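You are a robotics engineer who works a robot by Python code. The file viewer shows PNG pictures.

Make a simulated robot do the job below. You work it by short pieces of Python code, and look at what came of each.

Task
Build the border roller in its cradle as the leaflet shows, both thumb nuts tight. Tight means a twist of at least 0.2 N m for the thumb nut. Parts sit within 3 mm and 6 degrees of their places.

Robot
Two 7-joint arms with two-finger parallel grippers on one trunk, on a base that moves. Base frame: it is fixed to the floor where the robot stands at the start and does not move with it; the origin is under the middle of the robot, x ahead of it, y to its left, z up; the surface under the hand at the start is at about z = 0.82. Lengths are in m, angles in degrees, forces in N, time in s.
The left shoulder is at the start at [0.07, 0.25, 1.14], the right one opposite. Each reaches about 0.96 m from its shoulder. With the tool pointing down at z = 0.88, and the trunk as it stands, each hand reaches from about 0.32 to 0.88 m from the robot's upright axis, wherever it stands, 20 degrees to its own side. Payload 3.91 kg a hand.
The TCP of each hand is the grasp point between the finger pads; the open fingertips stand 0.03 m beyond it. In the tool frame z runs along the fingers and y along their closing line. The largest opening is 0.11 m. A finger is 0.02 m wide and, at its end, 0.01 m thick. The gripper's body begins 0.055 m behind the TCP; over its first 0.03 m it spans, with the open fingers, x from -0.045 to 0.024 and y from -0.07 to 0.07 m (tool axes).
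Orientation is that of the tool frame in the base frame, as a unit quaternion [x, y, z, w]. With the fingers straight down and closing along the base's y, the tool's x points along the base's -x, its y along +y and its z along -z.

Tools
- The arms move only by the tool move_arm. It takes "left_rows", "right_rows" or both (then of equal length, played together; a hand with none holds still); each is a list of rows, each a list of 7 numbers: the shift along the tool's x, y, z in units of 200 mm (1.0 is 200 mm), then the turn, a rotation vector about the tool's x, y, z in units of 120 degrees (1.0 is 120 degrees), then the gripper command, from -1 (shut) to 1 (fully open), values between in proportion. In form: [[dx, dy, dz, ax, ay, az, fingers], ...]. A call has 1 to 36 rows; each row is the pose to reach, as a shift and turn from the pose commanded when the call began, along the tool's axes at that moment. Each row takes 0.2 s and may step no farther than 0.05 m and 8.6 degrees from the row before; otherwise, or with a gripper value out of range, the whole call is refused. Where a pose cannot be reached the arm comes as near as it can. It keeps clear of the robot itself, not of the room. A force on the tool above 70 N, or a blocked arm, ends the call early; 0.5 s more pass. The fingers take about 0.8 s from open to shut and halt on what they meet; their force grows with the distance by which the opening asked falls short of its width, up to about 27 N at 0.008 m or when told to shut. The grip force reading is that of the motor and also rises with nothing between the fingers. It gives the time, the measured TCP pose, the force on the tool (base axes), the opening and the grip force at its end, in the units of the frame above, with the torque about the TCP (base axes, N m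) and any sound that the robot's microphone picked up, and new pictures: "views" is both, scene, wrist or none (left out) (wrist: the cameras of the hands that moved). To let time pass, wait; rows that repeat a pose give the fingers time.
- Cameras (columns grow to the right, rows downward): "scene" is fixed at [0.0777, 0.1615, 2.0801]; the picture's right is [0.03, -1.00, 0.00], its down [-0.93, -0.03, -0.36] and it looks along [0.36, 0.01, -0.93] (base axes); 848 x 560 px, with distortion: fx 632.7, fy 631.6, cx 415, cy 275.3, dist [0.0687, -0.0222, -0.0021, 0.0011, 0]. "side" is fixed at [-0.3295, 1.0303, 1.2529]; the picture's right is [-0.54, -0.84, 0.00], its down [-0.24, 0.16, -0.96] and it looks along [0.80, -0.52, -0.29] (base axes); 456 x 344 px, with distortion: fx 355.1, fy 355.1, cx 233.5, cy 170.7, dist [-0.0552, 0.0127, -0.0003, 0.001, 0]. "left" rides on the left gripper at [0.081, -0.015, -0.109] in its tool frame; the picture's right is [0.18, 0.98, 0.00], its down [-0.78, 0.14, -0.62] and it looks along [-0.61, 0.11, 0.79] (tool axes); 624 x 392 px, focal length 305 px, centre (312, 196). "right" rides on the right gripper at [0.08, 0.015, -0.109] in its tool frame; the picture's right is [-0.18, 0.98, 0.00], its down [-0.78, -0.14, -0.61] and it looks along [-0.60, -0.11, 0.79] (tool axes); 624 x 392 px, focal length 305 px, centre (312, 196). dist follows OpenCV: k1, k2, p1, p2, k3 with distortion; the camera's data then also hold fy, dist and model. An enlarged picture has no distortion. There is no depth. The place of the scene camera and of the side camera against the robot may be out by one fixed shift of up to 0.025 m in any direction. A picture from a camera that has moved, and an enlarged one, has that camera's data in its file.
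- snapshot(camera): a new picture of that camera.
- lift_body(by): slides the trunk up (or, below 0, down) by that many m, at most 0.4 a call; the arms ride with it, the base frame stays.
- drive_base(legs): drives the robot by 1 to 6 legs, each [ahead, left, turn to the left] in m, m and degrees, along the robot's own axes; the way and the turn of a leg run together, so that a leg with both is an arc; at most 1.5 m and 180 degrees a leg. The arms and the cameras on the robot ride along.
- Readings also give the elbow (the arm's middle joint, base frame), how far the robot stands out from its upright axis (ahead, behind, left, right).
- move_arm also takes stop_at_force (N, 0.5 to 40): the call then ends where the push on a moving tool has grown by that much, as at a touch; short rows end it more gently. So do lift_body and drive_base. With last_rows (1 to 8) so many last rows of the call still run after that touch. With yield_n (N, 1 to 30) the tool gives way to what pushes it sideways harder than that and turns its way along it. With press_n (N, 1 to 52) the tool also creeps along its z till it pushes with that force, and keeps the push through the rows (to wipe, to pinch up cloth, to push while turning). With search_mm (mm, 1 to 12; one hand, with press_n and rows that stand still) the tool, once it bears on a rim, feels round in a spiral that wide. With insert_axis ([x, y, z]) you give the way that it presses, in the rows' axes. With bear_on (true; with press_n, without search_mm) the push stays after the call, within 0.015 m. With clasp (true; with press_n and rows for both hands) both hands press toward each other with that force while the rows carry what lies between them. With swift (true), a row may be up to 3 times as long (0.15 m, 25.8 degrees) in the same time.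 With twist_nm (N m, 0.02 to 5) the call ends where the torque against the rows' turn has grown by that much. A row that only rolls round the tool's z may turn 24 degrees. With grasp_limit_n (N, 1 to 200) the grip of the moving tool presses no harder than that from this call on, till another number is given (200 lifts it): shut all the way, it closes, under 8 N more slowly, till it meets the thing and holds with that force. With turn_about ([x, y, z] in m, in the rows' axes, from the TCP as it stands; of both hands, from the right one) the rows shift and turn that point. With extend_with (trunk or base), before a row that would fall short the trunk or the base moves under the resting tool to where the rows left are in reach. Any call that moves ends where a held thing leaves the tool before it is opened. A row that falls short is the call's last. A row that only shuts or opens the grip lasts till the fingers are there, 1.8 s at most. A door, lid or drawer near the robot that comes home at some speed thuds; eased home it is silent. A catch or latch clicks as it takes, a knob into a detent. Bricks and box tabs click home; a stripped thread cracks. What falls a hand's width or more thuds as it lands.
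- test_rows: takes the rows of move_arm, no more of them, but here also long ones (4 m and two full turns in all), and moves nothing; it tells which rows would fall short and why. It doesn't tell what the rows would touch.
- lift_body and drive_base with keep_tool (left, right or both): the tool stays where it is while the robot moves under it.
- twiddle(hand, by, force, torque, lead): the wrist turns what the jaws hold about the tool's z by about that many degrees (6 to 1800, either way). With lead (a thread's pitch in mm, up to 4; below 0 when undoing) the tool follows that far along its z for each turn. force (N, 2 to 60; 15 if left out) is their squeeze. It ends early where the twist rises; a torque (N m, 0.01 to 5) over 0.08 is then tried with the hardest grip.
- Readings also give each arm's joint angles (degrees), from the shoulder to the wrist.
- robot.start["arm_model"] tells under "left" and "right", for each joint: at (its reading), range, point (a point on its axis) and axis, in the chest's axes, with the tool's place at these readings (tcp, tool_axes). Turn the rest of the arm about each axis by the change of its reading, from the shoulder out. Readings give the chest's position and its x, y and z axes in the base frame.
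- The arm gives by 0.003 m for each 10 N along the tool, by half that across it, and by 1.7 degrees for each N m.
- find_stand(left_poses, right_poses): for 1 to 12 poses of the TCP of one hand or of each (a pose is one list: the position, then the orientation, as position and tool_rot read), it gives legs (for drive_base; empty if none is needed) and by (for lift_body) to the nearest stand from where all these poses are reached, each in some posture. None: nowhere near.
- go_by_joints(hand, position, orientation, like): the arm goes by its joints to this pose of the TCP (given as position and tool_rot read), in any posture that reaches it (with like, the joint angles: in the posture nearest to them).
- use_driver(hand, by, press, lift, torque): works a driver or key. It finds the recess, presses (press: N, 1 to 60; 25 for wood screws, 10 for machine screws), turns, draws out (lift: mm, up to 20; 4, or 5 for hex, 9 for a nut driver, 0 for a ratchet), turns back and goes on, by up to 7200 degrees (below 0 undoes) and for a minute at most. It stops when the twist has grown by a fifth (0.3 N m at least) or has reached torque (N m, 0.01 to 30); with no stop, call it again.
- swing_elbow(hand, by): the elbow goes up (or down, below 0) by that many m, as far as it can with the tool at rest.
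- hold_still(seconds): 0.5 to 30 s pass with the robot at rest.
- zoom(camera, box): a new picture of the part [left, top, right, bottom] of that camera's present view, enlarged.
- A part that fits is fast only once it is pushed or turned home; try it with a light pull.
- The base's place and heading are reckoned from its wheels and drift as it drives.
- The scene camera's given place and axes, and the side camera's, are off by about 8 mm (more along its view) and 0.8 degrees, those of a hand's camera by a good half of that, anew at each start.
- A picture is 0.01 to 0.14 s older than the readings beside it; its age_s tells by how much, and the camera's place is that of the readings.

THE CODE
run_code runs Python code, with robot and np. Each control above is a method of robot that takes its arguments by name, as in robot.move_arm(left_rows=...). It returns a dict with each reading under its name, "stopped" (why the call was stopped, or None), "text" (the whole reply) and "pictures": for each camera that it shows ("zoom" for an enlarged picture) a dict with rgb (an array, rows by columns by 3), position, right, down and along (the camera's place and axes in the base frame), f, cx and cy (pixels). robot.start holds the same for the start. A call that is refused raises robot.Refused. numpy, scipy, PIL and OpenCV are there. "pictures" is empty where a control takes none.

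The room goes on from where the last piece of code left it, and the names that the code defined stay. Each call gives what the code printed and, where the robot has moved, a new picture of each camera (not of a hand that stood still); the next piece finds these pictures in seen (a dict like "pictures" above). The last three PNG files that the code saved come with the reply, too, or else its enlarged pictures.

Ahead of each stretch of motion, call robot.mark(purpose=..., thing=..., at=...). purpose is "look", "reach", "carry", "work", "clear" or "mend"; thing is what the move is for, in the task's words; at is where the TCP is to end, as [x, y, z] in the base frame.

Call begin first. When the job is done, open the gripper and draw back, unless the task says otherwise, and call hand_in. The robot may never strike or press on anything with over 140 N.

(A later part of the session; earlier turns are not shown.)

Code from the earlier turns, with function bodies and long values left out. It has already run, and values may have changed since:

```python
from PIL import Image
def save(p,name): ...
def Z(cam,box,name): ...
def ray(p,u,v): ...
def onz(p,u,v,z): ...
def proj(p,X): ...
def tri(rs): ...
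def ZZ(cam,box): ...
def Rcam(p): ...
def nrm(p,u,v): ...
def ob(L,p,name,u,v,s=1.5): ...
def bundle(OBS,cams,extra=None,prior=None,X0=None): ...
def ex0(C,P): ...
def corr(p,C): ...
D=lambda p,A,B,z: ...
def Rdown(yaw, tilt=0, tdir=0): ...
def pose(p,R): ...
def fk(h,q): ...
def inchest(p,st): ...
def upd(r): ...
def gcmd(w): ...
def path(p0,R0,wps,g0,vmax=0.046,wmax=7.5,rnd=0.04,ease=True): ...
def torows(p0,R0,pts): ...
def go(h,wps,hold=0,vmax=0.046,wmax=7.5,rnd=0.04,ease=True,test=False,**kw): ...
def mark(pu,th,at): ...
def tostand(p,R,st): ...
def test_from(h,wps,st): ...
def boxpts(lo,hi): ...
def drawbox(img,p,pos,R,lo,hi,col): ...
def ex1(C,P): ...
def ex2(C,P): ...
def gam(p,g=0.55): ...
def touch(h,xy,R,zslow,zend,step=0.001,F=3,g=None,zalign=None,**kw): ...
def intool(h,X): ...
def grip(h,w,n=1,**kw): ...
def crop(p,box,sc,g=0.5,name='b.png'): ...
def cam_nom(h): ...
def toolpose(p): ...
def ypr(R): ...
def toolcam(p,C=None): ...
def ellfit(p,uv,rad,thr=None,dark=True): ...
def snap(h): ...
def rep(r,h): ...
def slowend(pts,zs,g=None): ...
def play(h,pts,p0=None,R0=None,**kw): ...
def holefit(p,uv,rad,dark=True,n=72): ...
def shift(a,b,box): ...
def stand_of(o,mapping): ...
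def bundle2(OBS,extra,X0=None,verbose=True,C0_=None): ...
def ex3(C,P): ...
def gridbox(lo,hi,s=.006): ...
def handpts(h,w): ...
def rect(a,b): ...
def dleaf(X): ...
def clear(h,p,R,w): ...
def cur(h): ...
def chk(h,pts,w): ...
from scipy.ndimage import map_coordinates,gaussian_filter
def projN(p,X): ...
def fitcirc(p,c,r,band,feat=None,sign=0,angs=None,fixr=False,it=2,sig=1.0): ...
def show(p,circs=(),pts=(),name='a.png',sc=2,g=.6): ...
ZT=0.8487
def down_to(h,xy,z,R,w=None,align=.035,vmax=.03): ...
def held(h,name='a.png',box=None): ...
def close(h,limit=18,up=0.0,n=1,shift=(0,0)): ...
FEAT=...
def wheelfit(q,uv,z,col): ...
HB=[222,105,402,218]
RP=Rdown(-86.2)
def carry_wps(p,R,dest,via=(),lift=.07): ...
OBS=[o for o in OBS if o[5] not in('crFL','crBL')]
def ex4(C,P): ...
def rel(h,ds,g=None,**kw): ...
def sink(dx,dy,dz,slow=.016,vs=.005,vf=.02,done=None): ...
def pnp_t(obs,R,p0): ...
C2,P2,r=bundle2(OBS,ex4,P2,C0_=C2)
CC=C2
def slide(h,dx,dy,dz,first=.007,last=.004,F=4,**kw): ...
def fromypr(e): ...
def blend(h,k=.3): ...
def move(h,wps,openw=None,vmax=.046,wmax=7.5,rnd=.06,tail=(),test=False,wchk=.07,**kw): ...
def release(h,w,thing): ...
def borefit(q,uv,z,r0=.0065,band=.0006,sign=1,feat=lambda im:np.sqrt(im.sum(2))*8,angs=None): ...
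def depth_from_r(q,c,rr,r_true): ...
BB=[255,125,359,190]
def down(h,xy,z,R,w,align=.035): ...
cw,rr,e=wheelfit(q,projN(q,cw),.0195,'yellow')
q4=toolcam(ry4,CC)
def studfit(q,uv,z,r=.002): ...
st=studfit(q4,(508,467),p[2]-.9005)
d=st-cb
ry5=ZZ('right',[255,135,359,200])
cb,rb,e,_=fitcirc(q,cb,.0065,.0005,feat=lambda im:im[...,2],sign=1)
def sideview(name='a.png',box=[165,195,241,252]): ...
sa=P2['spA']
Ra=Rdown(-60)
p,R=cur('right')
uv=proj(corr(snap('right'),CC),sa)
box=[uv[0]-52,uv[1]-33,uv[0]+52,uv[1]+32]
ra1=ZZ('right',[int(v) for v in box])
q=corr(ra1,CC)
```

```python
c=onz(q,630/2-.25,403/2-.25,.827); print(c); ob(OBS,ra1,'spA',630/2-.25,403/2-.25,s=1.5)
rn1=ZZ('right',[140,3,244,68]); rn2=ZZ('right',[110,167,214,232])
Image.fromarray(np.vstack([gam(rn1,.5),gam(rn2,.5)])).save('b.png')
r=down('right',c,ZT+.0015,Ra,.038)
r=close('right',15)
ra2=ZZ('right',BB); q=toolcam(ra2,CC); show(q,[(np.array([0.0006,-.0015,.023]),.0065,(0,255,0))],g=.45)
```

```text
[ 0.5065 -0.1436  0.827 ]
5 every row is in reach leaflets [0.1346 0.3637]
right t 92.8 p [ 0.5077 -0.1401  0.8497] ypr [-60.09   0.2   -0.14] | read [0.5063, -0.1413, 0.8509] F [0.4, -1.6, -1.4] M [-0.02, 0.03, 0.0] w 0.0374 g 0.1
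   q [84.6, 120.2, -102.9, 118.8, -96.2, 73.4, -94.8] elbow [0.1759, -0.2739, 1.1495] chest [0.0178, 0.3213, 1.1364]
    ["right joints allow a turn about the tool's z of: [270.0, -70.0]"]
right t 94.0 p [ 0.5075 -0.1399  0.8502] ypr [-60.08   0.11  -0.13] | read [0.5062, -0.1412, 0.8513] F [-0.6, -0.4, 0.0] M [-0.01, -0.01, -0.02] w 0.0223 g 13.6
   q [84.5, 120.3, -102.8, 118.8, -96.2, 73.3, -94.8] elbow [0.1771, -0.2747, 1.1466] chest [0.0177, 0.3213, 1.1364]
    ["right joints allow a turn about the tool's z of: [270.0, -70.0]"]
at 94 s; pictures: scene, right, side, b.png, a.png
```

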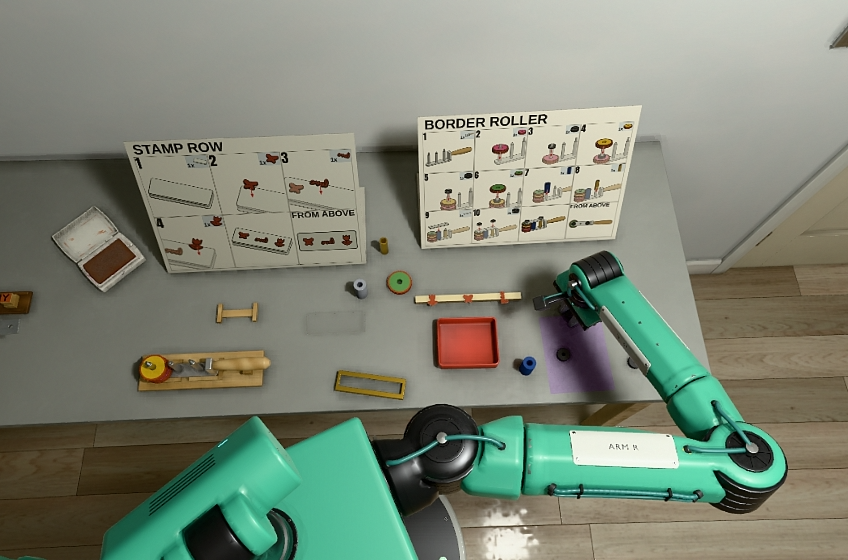

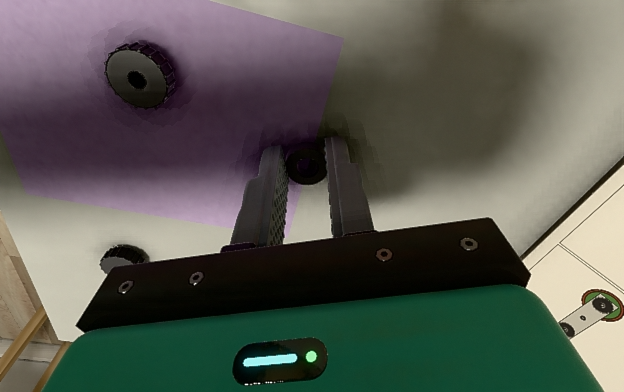

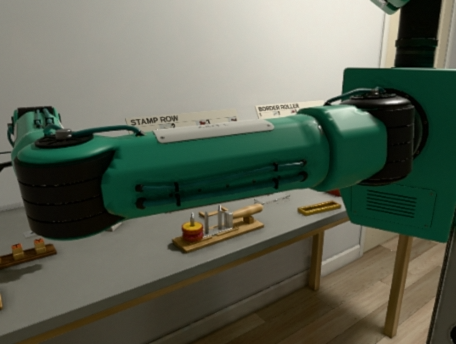

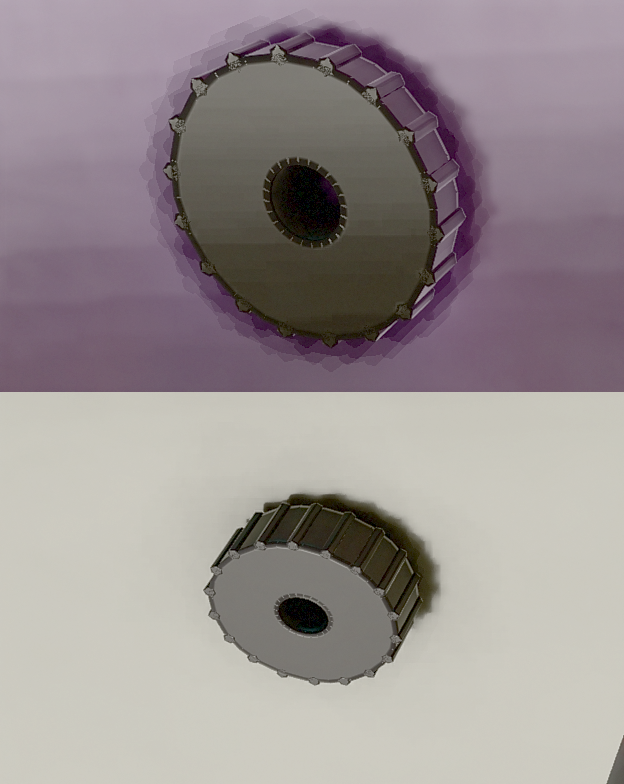

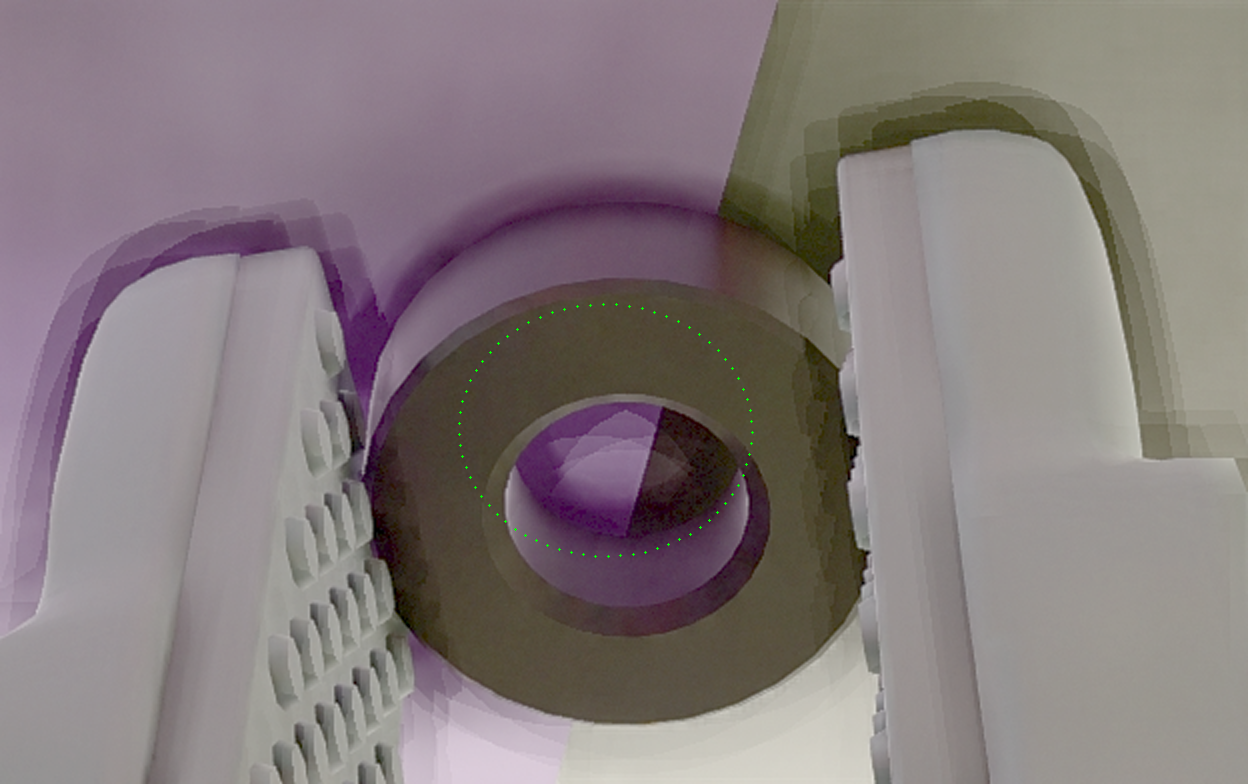

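```python
ob(OBS,rn1,'nut1',305,202,s=1.5); ob(OBS,rn2,'nut2',304,615-392,s=1.5)
cs=onz(q,626/2-.25,515/2-.25,.023); print(cs)
p,R=cur('right'); dest=np.r_[P2['post1'][:2]+[0,-.001],.972]-Ra.apply([cs[0],cs[1],0])
mark('carry','second spacer',(dest[0],dest[1],.898))
r=move('right',[(p+[0,0,.10],None,None),((.49,.0,.985),None,None),((.47,.28,.995),None,None),(dest,Ra,None)],rnd=.1,vmax=.043,wchk=.03)
ra3=ZZ('right',[252,108,362,192]); q=toolcam(ra3,CC); p,R=cur('right')
c1,r1,e1,_=fitcirc(q,cs,.0065,.0004,angs=np.r_[80:280:3],it=3,feat=lambda im:np.sqrt(im.sum(2))*8,sign=1); print(c1,r1,e1)
st=R.inv().apply(P2['post1']-p); print('post by readings',st)
show(q,[(c1,r1,(0,255,255)),(st,.002,(255,0,0))],g=.6)
```

```text
[-0.0038 -0.0014  0.023 ]
24 every row is in reach leaflets [0.1421 0.1785]
right t 99.9 p [0.3664 0.6805 0.9715] ypr [-60.05  -0.07  -0.14] | read [0.3661, 0.6791, 0.9728] F [0.3, -0.4, 0.4] M [0.0, 0.01, 0.01] w 0.022 g 15.4
   q [90.0, -4.0, -86.0, 89.3, -90.3, 94.1, -0.7] elbow [0.5257, 0.3435, 1.139] chest [0.0181, 0.3242, 1.1382]
    ["right joints allow a turn about the tool's z of: [170.0, -170.0]"]
[-0.0039 -0.0014  0.023 ] 0.006481870738516751 0.022311104250599546
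post by readings [-0.0028  0.      0.0711]
at 100 s; pictures: scene, right, side, a.png
```

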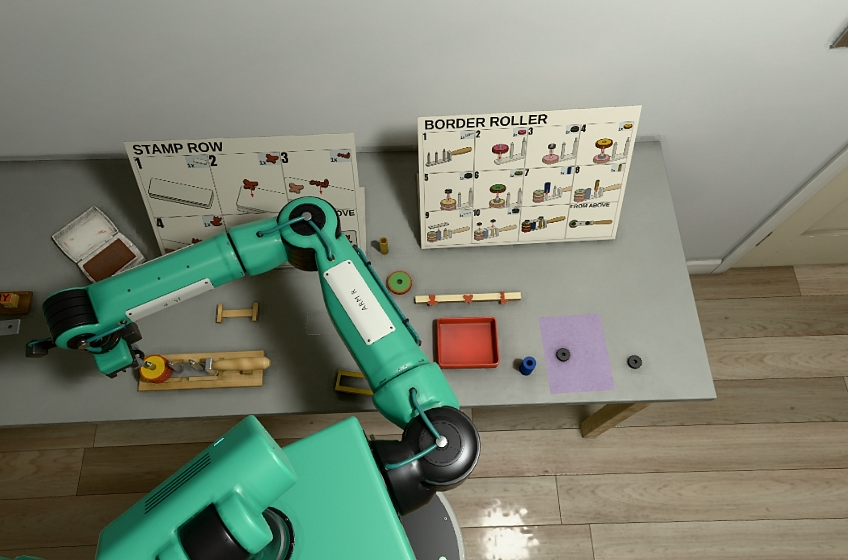

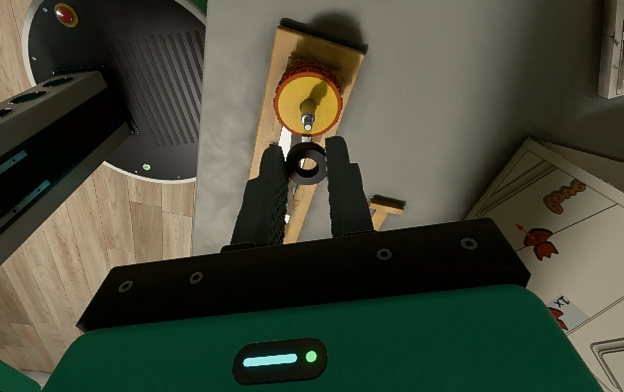

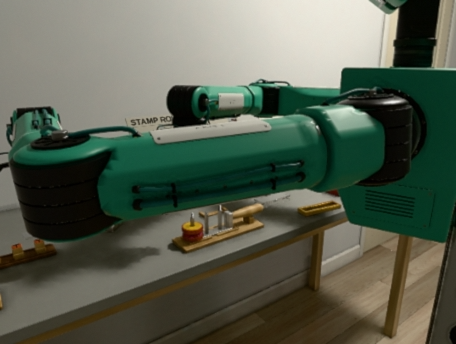

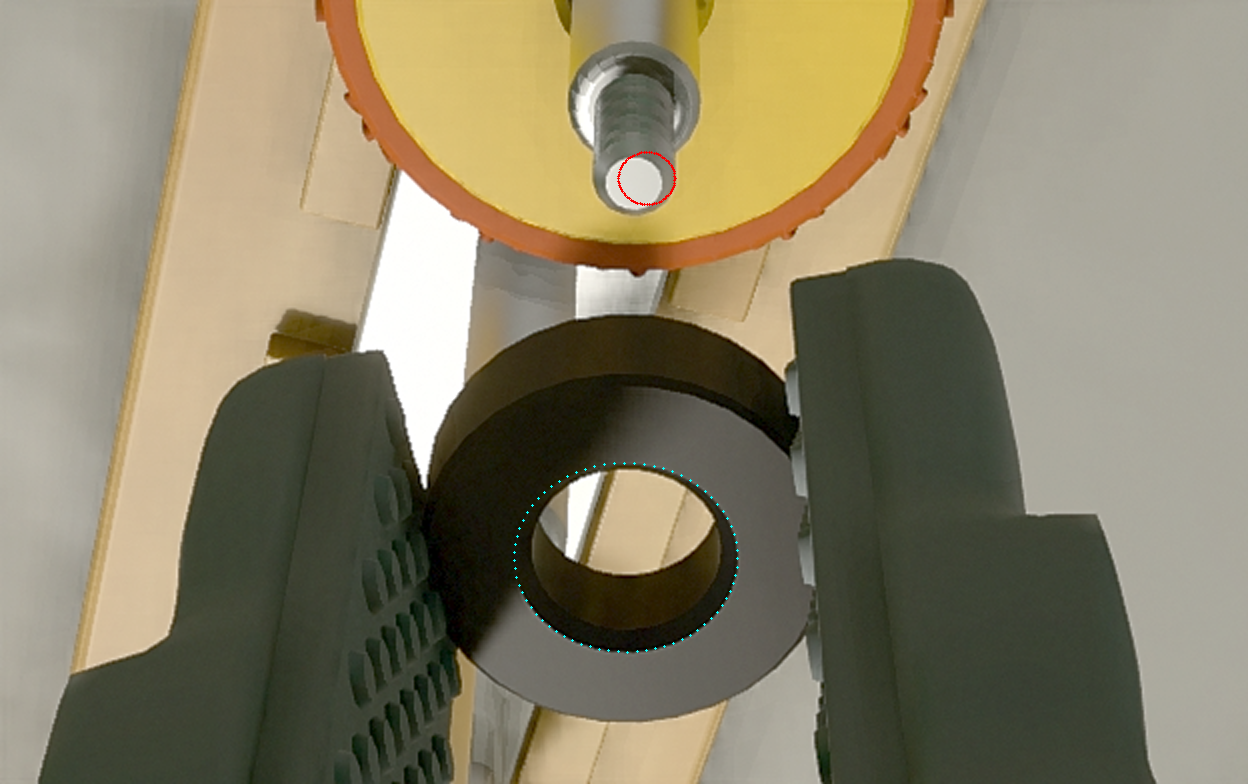

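```python
st=studfit(q,(634,181),p[2]-.9005); d=st-c1; print(st,d,p+R.apply(st))
r=rel('right',sink(d[0],d[1],p[2]-.9212,slow=.014,vf=.016))
ra4=ZZ('right',[255,132,359,197]); q=toolcam(ra4,CC); p,R=cur('right')
c1,r1,e1,_=fitcirc(q,c1,.0065,.0003,angs=np.r_[80:280:3],it=3,feat=lambda im:np.sqrt(im.sum(2))*8,sign=1); print(c1,r1,e1)
show(q,[(c1,r1,(0,255,255)),(np.r_[c1[:2],p[2]-.9005],.002,(255,0,0))],g=.6)
```

```text
[-0.003  -0.0009  0.071 ] [0.0009 0.0005 0.048 ] [0.3672 0.6773 0.9005]
right t 101.5 p [0.3682 0.6813 0.9223] ypr [-60.17  -0.1   -0.11] | read [0.368, 0.6789, 0.9231] F [0.8, -0.3, 0.1] M [-0.01, -0.01, 0.03] w 0.0219 g 16.5
   q [86.4, -4.0, -89.6, 88.9, -93.8, 90.7, -1.1] elbow [0.5229, 0.3433, 1.112] chest [0.0181, 0.3243, 1.1382]
    ["right joints allow a turn about the tool's z of: [180.0, -170.0]"]
[-0.0039 -0.0014  0.023 ] 0.006502671994921533 0.01707141464866828
at 101 s; pictures: scene, right, side, a.png
```

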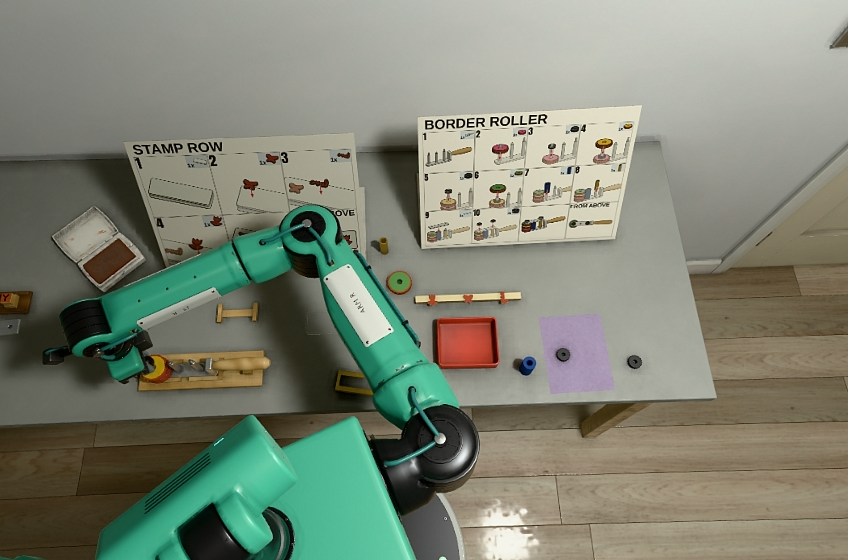

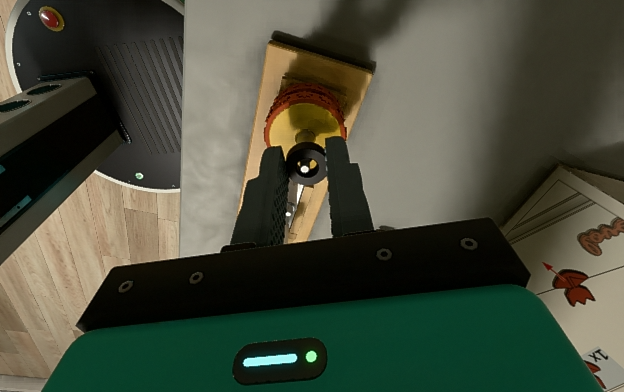

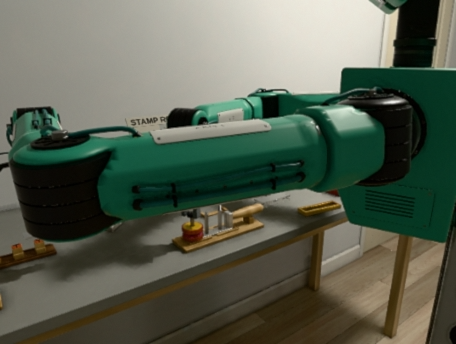

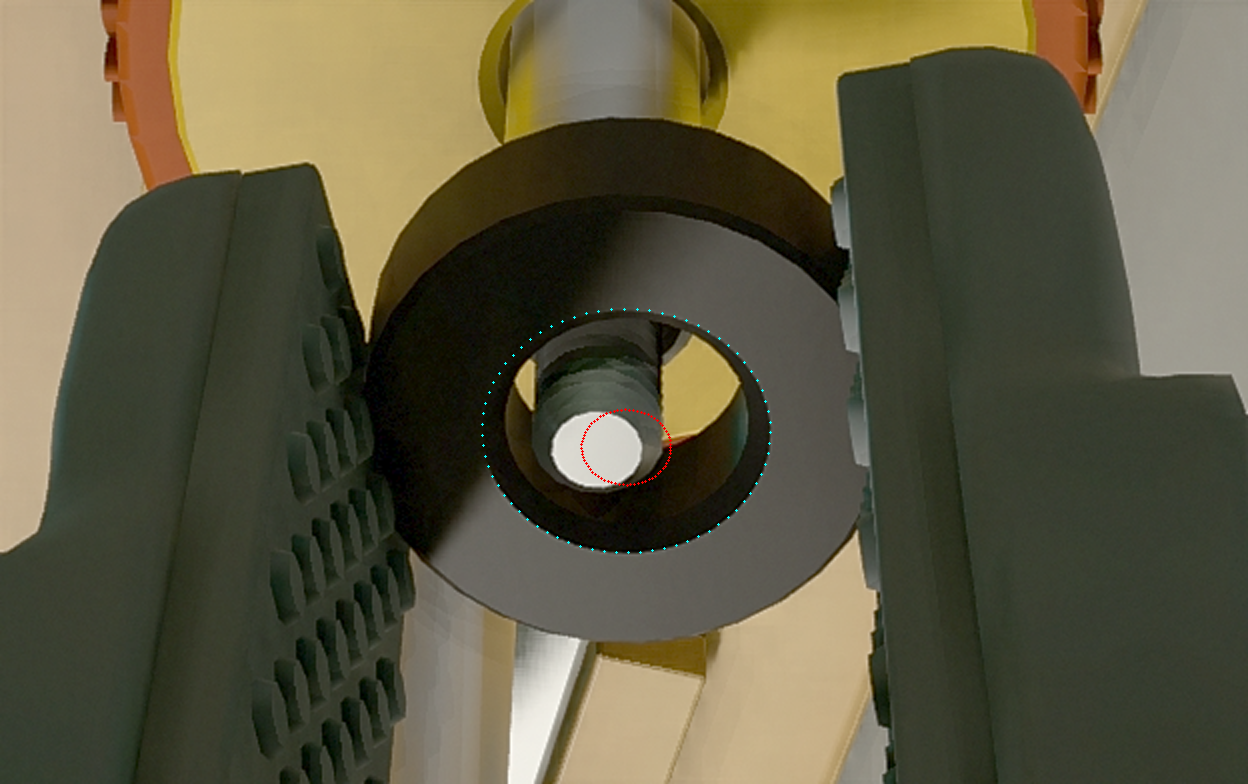

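```python
st=studfit(q,(597,449),p[2]-.9005); d=st-c1; print(d)
mark('work','second spacer',(p[0],p[1],.898))
r=slide('right',d[0],d[1],.0295,first=.009,last=.008,F=7); sideview();
```

```text
[ 0.0001 -0.0013 -0.0012]
right t 105.3 p [0.3672 0.6809 0.898 ] ypr [-60.13   0.    -0.26] | read [0.3664, 0.6792, 0.8995] F [-0.5, 0.0, -0.1] M [0.02, -0.01, 0.01] w 0.0214 g 15.4
   q [84.7, -4.0, -91.4, 88.7, -95.5, 89.0, -1.2] elbow [0.5216, 0.3422, 1.1011] chest [0.018, 0.3242, 1.1381]
    ["right joints allow a turn about the tool's z of: [180.0, -170.0]", "stopped in row 16 (right hand): the force on the tool changed by as much as was asked; the commanded pose now lies on the row's line, as far along as the tool got"]
at 105 s; pictures: scene, right, side, a.png
```

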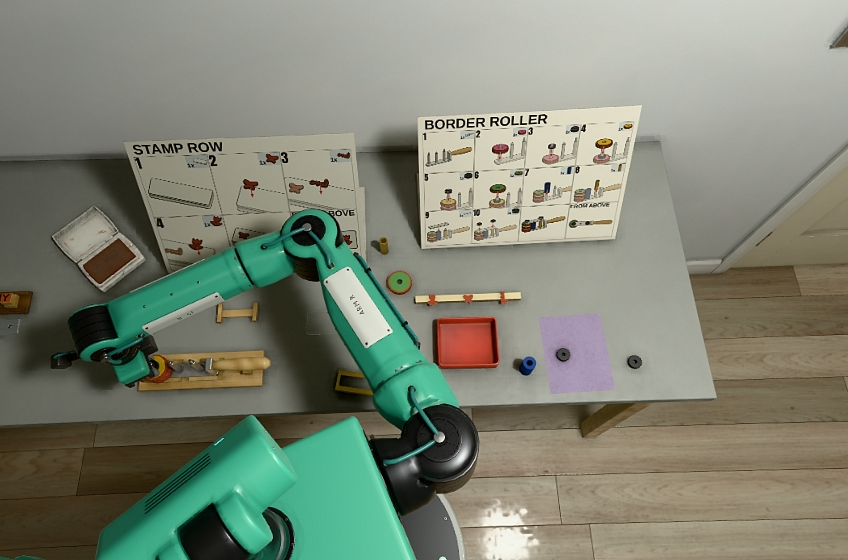

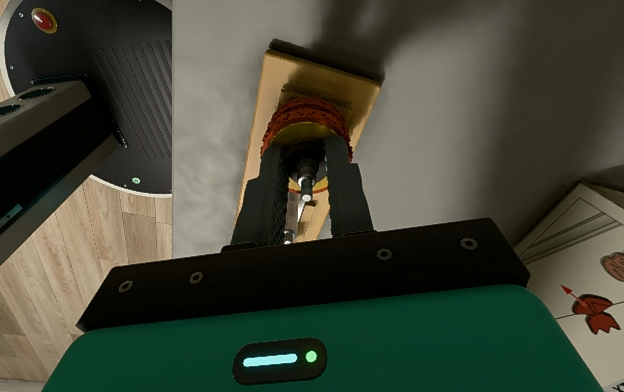

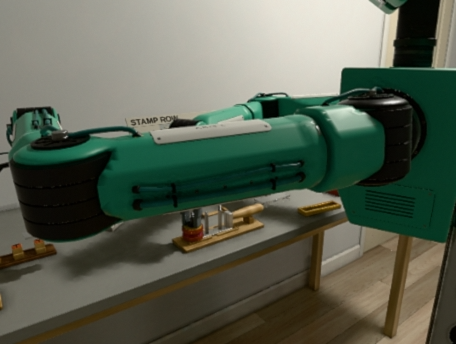

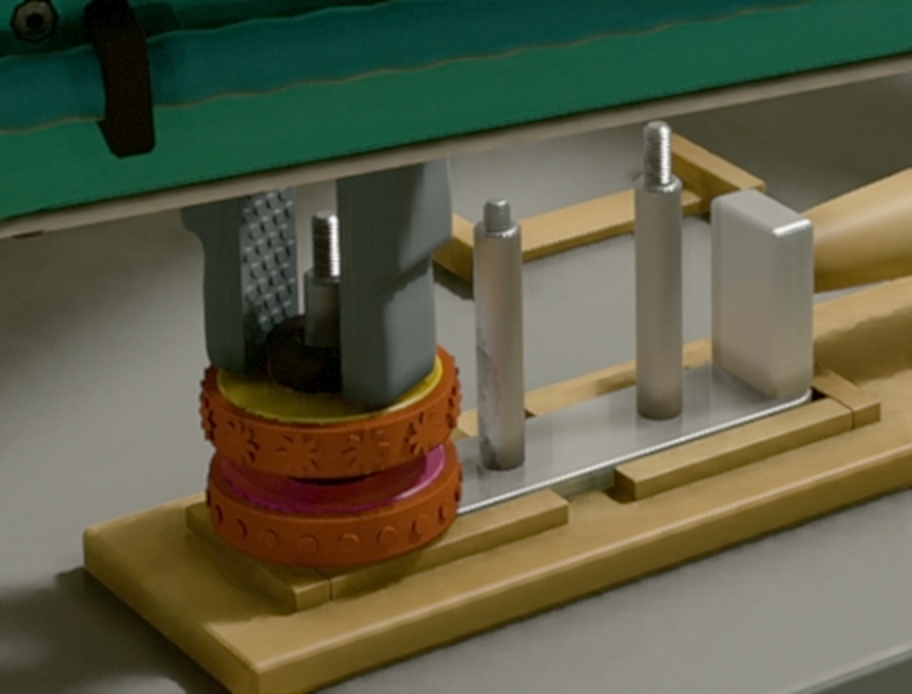

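```python
release('right',.034,'second spacer')
p,R=cur('right'); gr=P2['green']; Rg=Rdown(-94)
mark('reach','green wheel',np.r_[gr[:2],.85])
r=move('right',[(np.r_[p[:2],.98],None,.036),((.55,.25,.975),Rdown(-90),.068),(np.r_[gr[:2],.92],Rg,.068)],rnd=.05)
rg1=ZZ('right',[232,45,392,165]); q=corr(rg1,CC)
c,rr,e=wheelfit(q,projN(q,gr),.830,'green'); print(c,rr,e,gr); show(q,[(c,rr,(0,0,255))],sc=1)
sideview('b.png');
```

```text
open 0.0336 [-0.4, -0.5, -0.3] None
16 every row is in reach leaflets [0.0744 0.0742]
right t 110.3 p [0.5715 0.21   0.9195] ypr [-93.67  -0.02   0.29] | read [0.5704, 0.2087, 0.9203] F [-0.5, -0.4, -1.1] M [-0.03, 0.03, 0.01] w 0.0677 g 0.0
   q [81.5, 72.6, -85.0, 125.4, -94.0, 88.6, -7.7] elbow [0.4737, -0.152, 1.1216] chest [0.0179, 0.3218, 1.1383]
    ["right joints allow a turn about the tool's z of: [180.0, -160.0]"]
[0.5707 0.2121 0.83  ] 0.022594519980362993 0.02933651065452153 [0.5724 0.2115 0.8301]
at 110 s; pictures: scene, right, side, a.png, b.png
```

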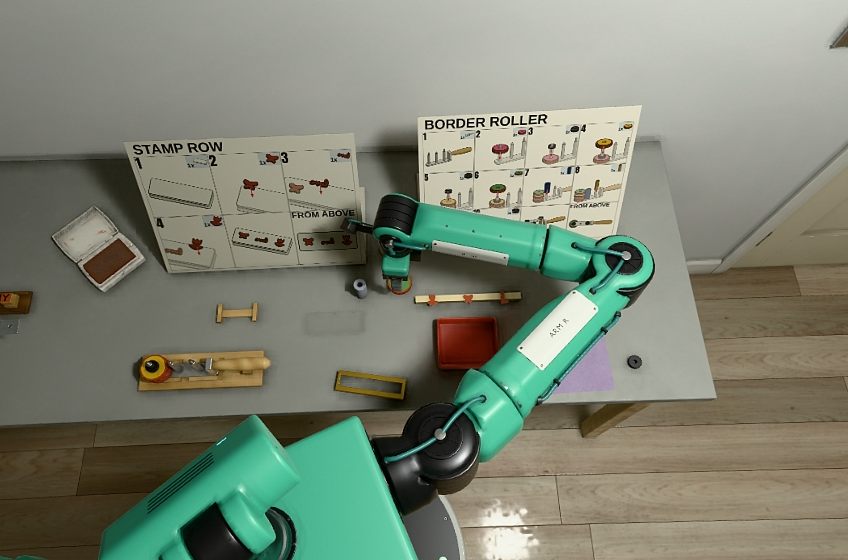

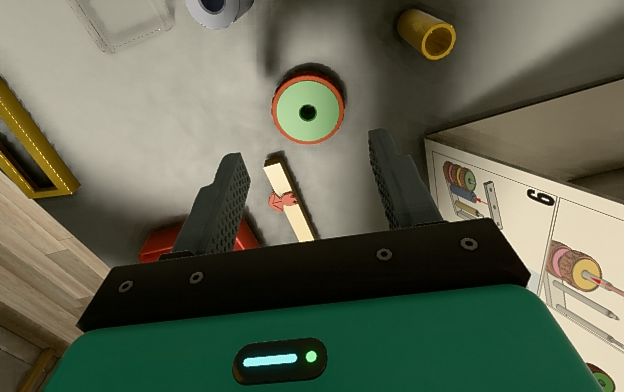

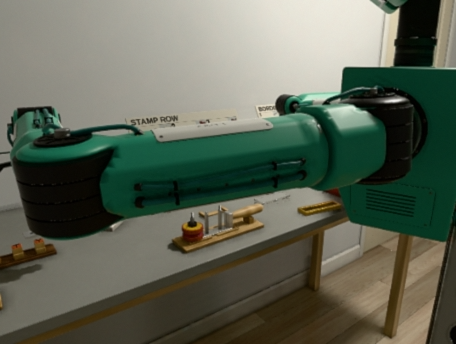

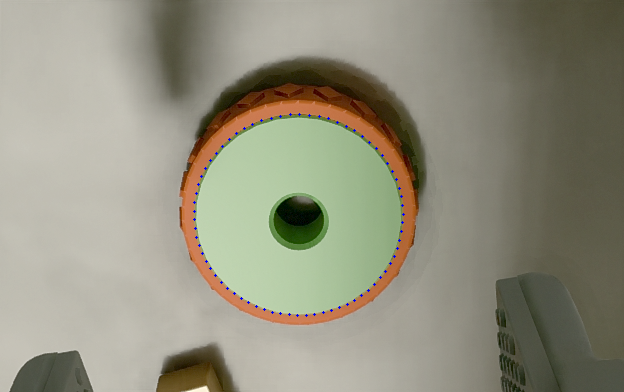

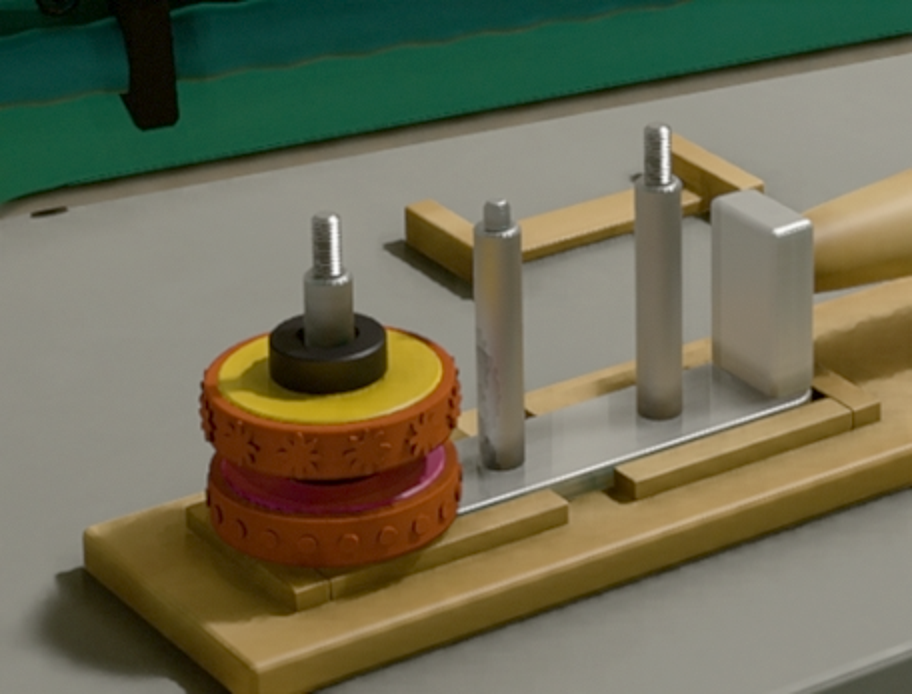

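```python
ob(OBS,rg1,'green',*projN(q,c),s=1.0)
rb1=ZZ('right',[380,2,484,67]); rb2=ZZ('right',[400,100,624,240]); save(rb1,'b.png')
print('rail end',onz(corr(snap('right'),CC),275,164,.83))
r=down('right',c,ZT+.0018,Rg,.066)
r=close('right',18)
rg2=ZZ('right',HB); q=toolcam(rg2,CC)
def wheelauto(q,z,col):
    best=None
    for x in np.arange(-.008,.0081,.002):
        c,rr,e,_=fitcirc(q,[x,-.0015,z],.0225,.0015,feat=FEAT[col],sign=-1,fixr=True,it=2)
        th=np.radians(np.arange(0,360,5.)); U=np.c_[np.cos(th),np.sin(th),0*th]; F=FEAT[col](q['rgb'].astype(float))
        a=projN(q,c+U*.0218); b=projN(q,c+U*.0232); sc=np.mean(map_coordinates(F,a.T[::-1],order=1,mode='nearest')-map_coordinates(F,b.T[::-1],order=1,mode='nearest'))
        if best is None or sc>best[0]: best=(sc,c)
    return fitcirc(q,best[1],.0225,.0008,feat=FEAT[col],sign=-1,it=2)[:3]
cw,rr,e=wheelauto(q,.0195,'green'); print(cw,rr,e); show(q,[(cw,rr,(0,0,255))])
```

```text
rail end [0.5349 0.1773 0.83  ]
5 every row is in reach leaflets [0.051  0.0628]
right t 111.8 p [0.5716 0.2114 0.85  ] ypr [-93.98   0.06   0.11] | read [0.5704, 0.2104, 0.8512] F [0.4, 0.0, -0.1] M [0.03, 0.03, 0.01] w 0.0658 g 0.1
   q [74.3, 71.1, -88.3, 123.3, -101.6, 81.5, -7.1] elbow [0.4758, -0.1455, 1.0984] chest [0.0178, 0.3218, 1.1383]
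    ["right joints allow a turn about the tool's z of: [180.0, -160.0]"]
right t 112.9 p [0.5716 0.212  0.8493] ypr [-94.02  -0.11   0.16] | read [0.5713, 0.2115, 0.8504] F [0.1, 0.7, 0.8] M [0.01, 0.05, -0.02] w 0.0498 g 16.1
   q [74.3, 71.1, -88.3, 123.5, -101.8, 81.6, -6.9] elbow [0.4758, -0.1455, 1.0984] chest [0.0178, 0.3219, 1.1384]
    ["right joints allow a turn about the tool's z of: [180.0, -160.0]"]
[-0.0015 -0.0014  0.0195] 0.022475282831949127 0.02780917304618944
at 113 s; pictures: scene, right, side, b.png, a.png
```

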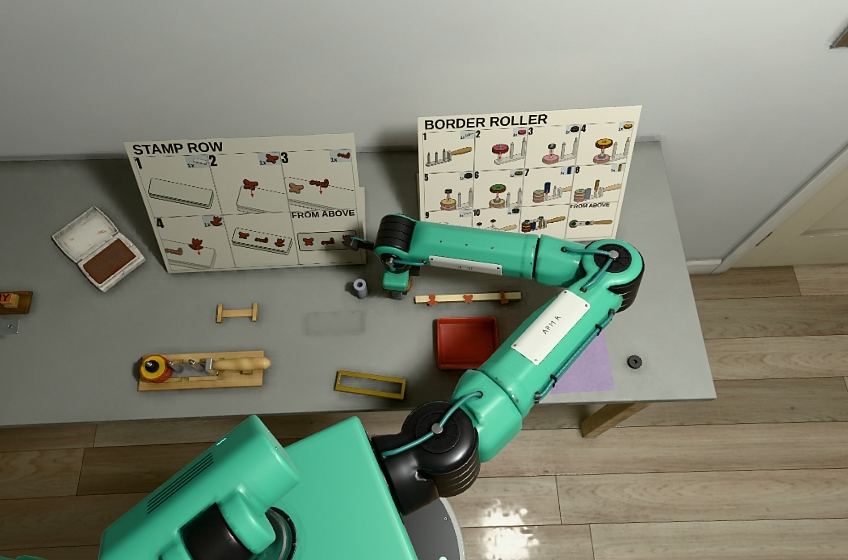

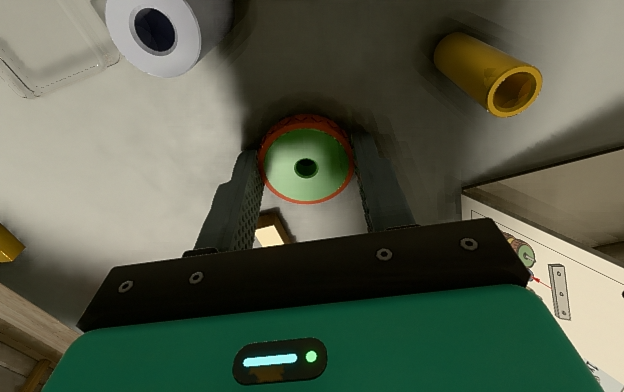

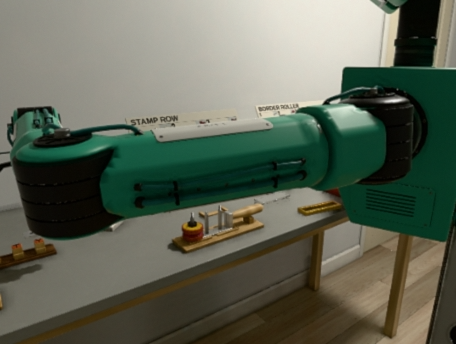

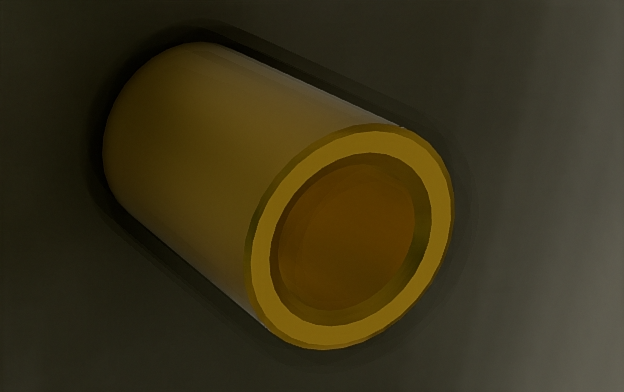

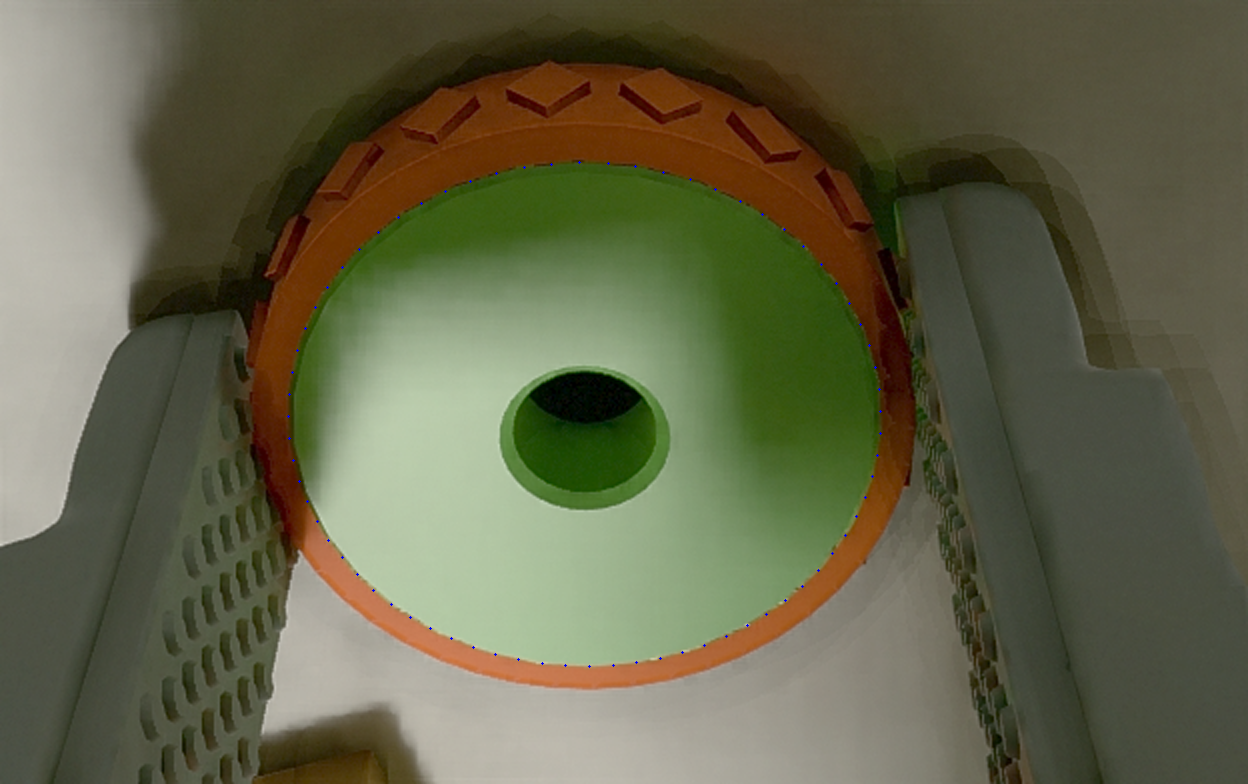

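```python
rb3=ZZ('right',[460,55,564,120]); save(rb3,'c.png')
p,R=cur('right'); dest=np.r_[P2['post1'][:2]+[0,-.001],.998]-RP.apply([cw[0],cw[1],0])
mark('carry','green wheel',(dest[0],dest[1],.906))
r=move('right',[(p+[0,0,.125],None,None),(dest,RP,None)],rnd=.06,vmax=.043,wchk=.05)
rg3=ZZ('right',[222,85,402,218]); q=toolcam(rg3,CC); p,R=cur('right')
cw,rr,e=wheelfit(q,projN(q,cw),.0195,'green'); print(cw,rr,e)
rg4=ZZ('right',[258,72,362,137]); q4=toolcam(rg4,CC)
st=R.inv().apply(P2['post1']-p); print('post by readings',st)
show(q4,[(st,.002,(255,0,0))],name='b.png',g=.7)
```

```text
17 every row is in reach leaflets [0.0613 0.0662]
right t 117.3 p [0.3692 0.6775 0.9994] ypr [-86.38   0.1   -0.09] | read [0.368, 0.6766, 1.0] F [0.7, 0.5, -1.5] M [0.02, -0.04, 0.0] w 0.0498 g 15.8
   q [92.3, -3.7, -84.1, 89.1, -88.0, 95.7, 25.3] elbow [0.5233, 0.3425, 1.1506] chest [0.0171, 0.325, 1.1369]
    ["right joints allow a turn about the tool's z of: [150.0, -190.0]"]
[-0.0016 -0.0015  0.0195] 0.022485264533436345 0.024351516377687718
post by readings [ 0.0006 -0.001   0.0989]
at 117 s; pictures: scene, right, side, c.png, b.png
```

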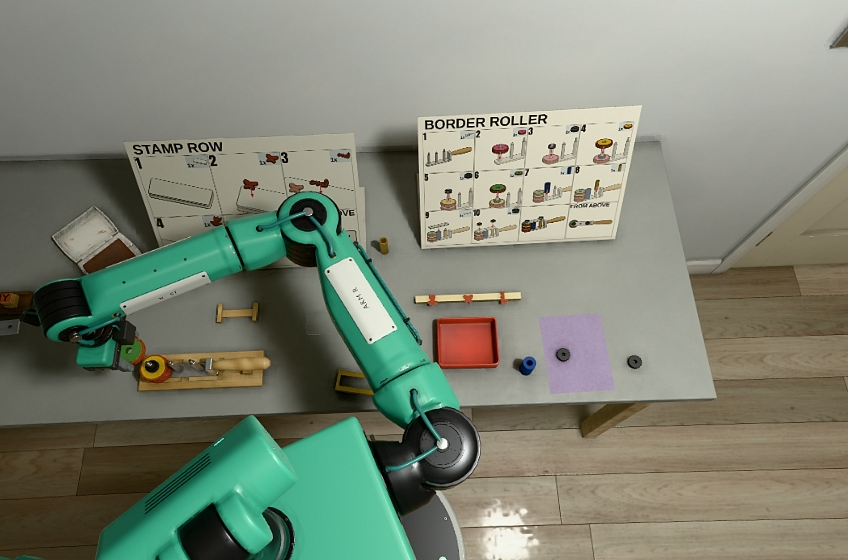

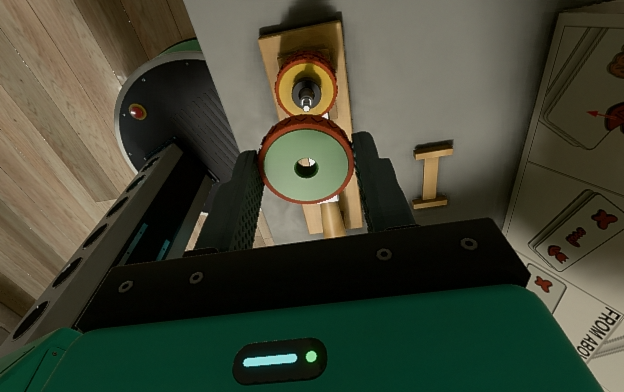

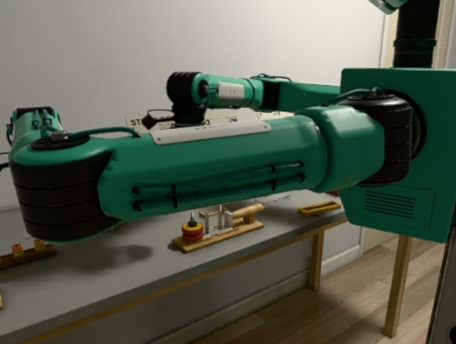

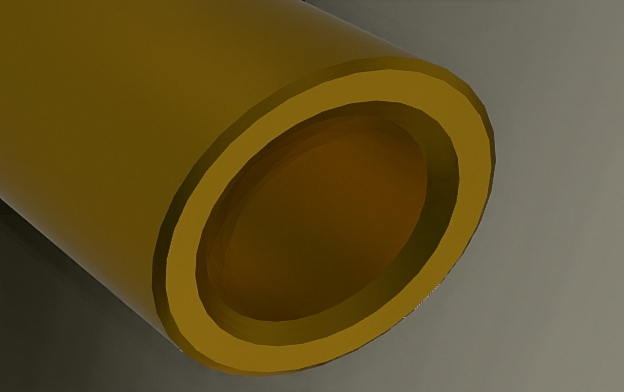

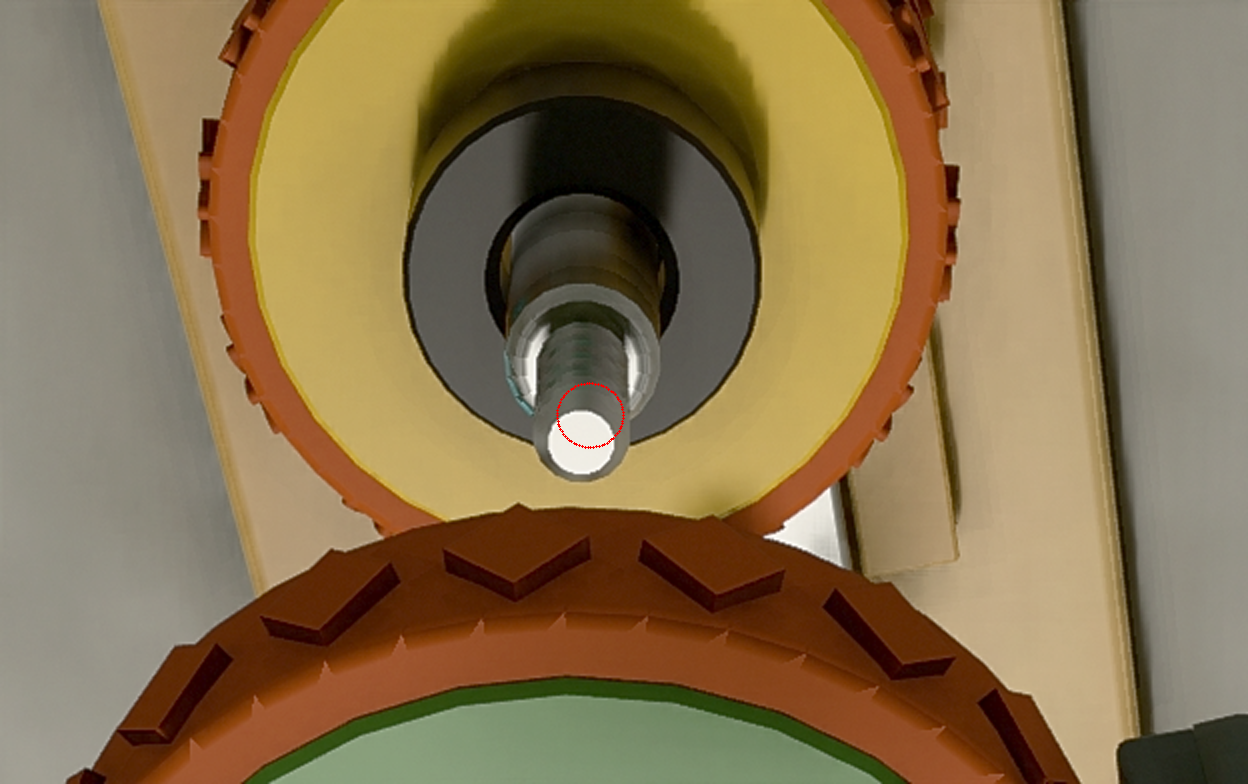

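```python
st=studfit(q4,(581,442),p[2]-.9005); cb=cw+[-.0003,0,0]; d=st-cb; print(st,d,p+R.apply(st))
r=rel('right',sink(d[0],d[1],p[2]-.9212))
rg5=ZZ('right',[255,135,359,200]); q=toolcam(rg5,CC); p,R=cur('right')
cb,rb,e,_=fitcirc(q,cb,.0065,.0005,feat=lambda im:im[...,2],sign=1); print('bore',cb,rb,e)
show(q,[(cb,rb,(0,0,255)),(np.r_[cb[:2],p[2]-.9005],.002,(255,0,0))],g=.7)
```

```text
[-0.0009 -0.0019  0.0989] [ 0.0009 -0.0004  0.0794] [0.3672 0.6763 0.9005]
right t 119.5 p [0.3705 0.6797 0.9205] ypr [-86.41   0.13  -0.14] | read [0.369, 0.6787, 0.9206] F [-0.2, -0.6, 0.1] M [0.0, 0.04, -0.02] w 0.0498 g 15.8
   q [86.6, -3.6, -89.9, 89.0, -93.6, 90.2, 24.9] elbow [0.5247, 0.3385, 1.1123] chest [0.0172, 0.325, 1.1369]
    ["right joints allow a turn about the tool's z of: [150.0, -190.0]"]
bore [-0.0019 -0.0015  0.0195] 0.006501380993661073 0.01186842873625804
at 120 s; pictures: scene, right, side, a.png
```

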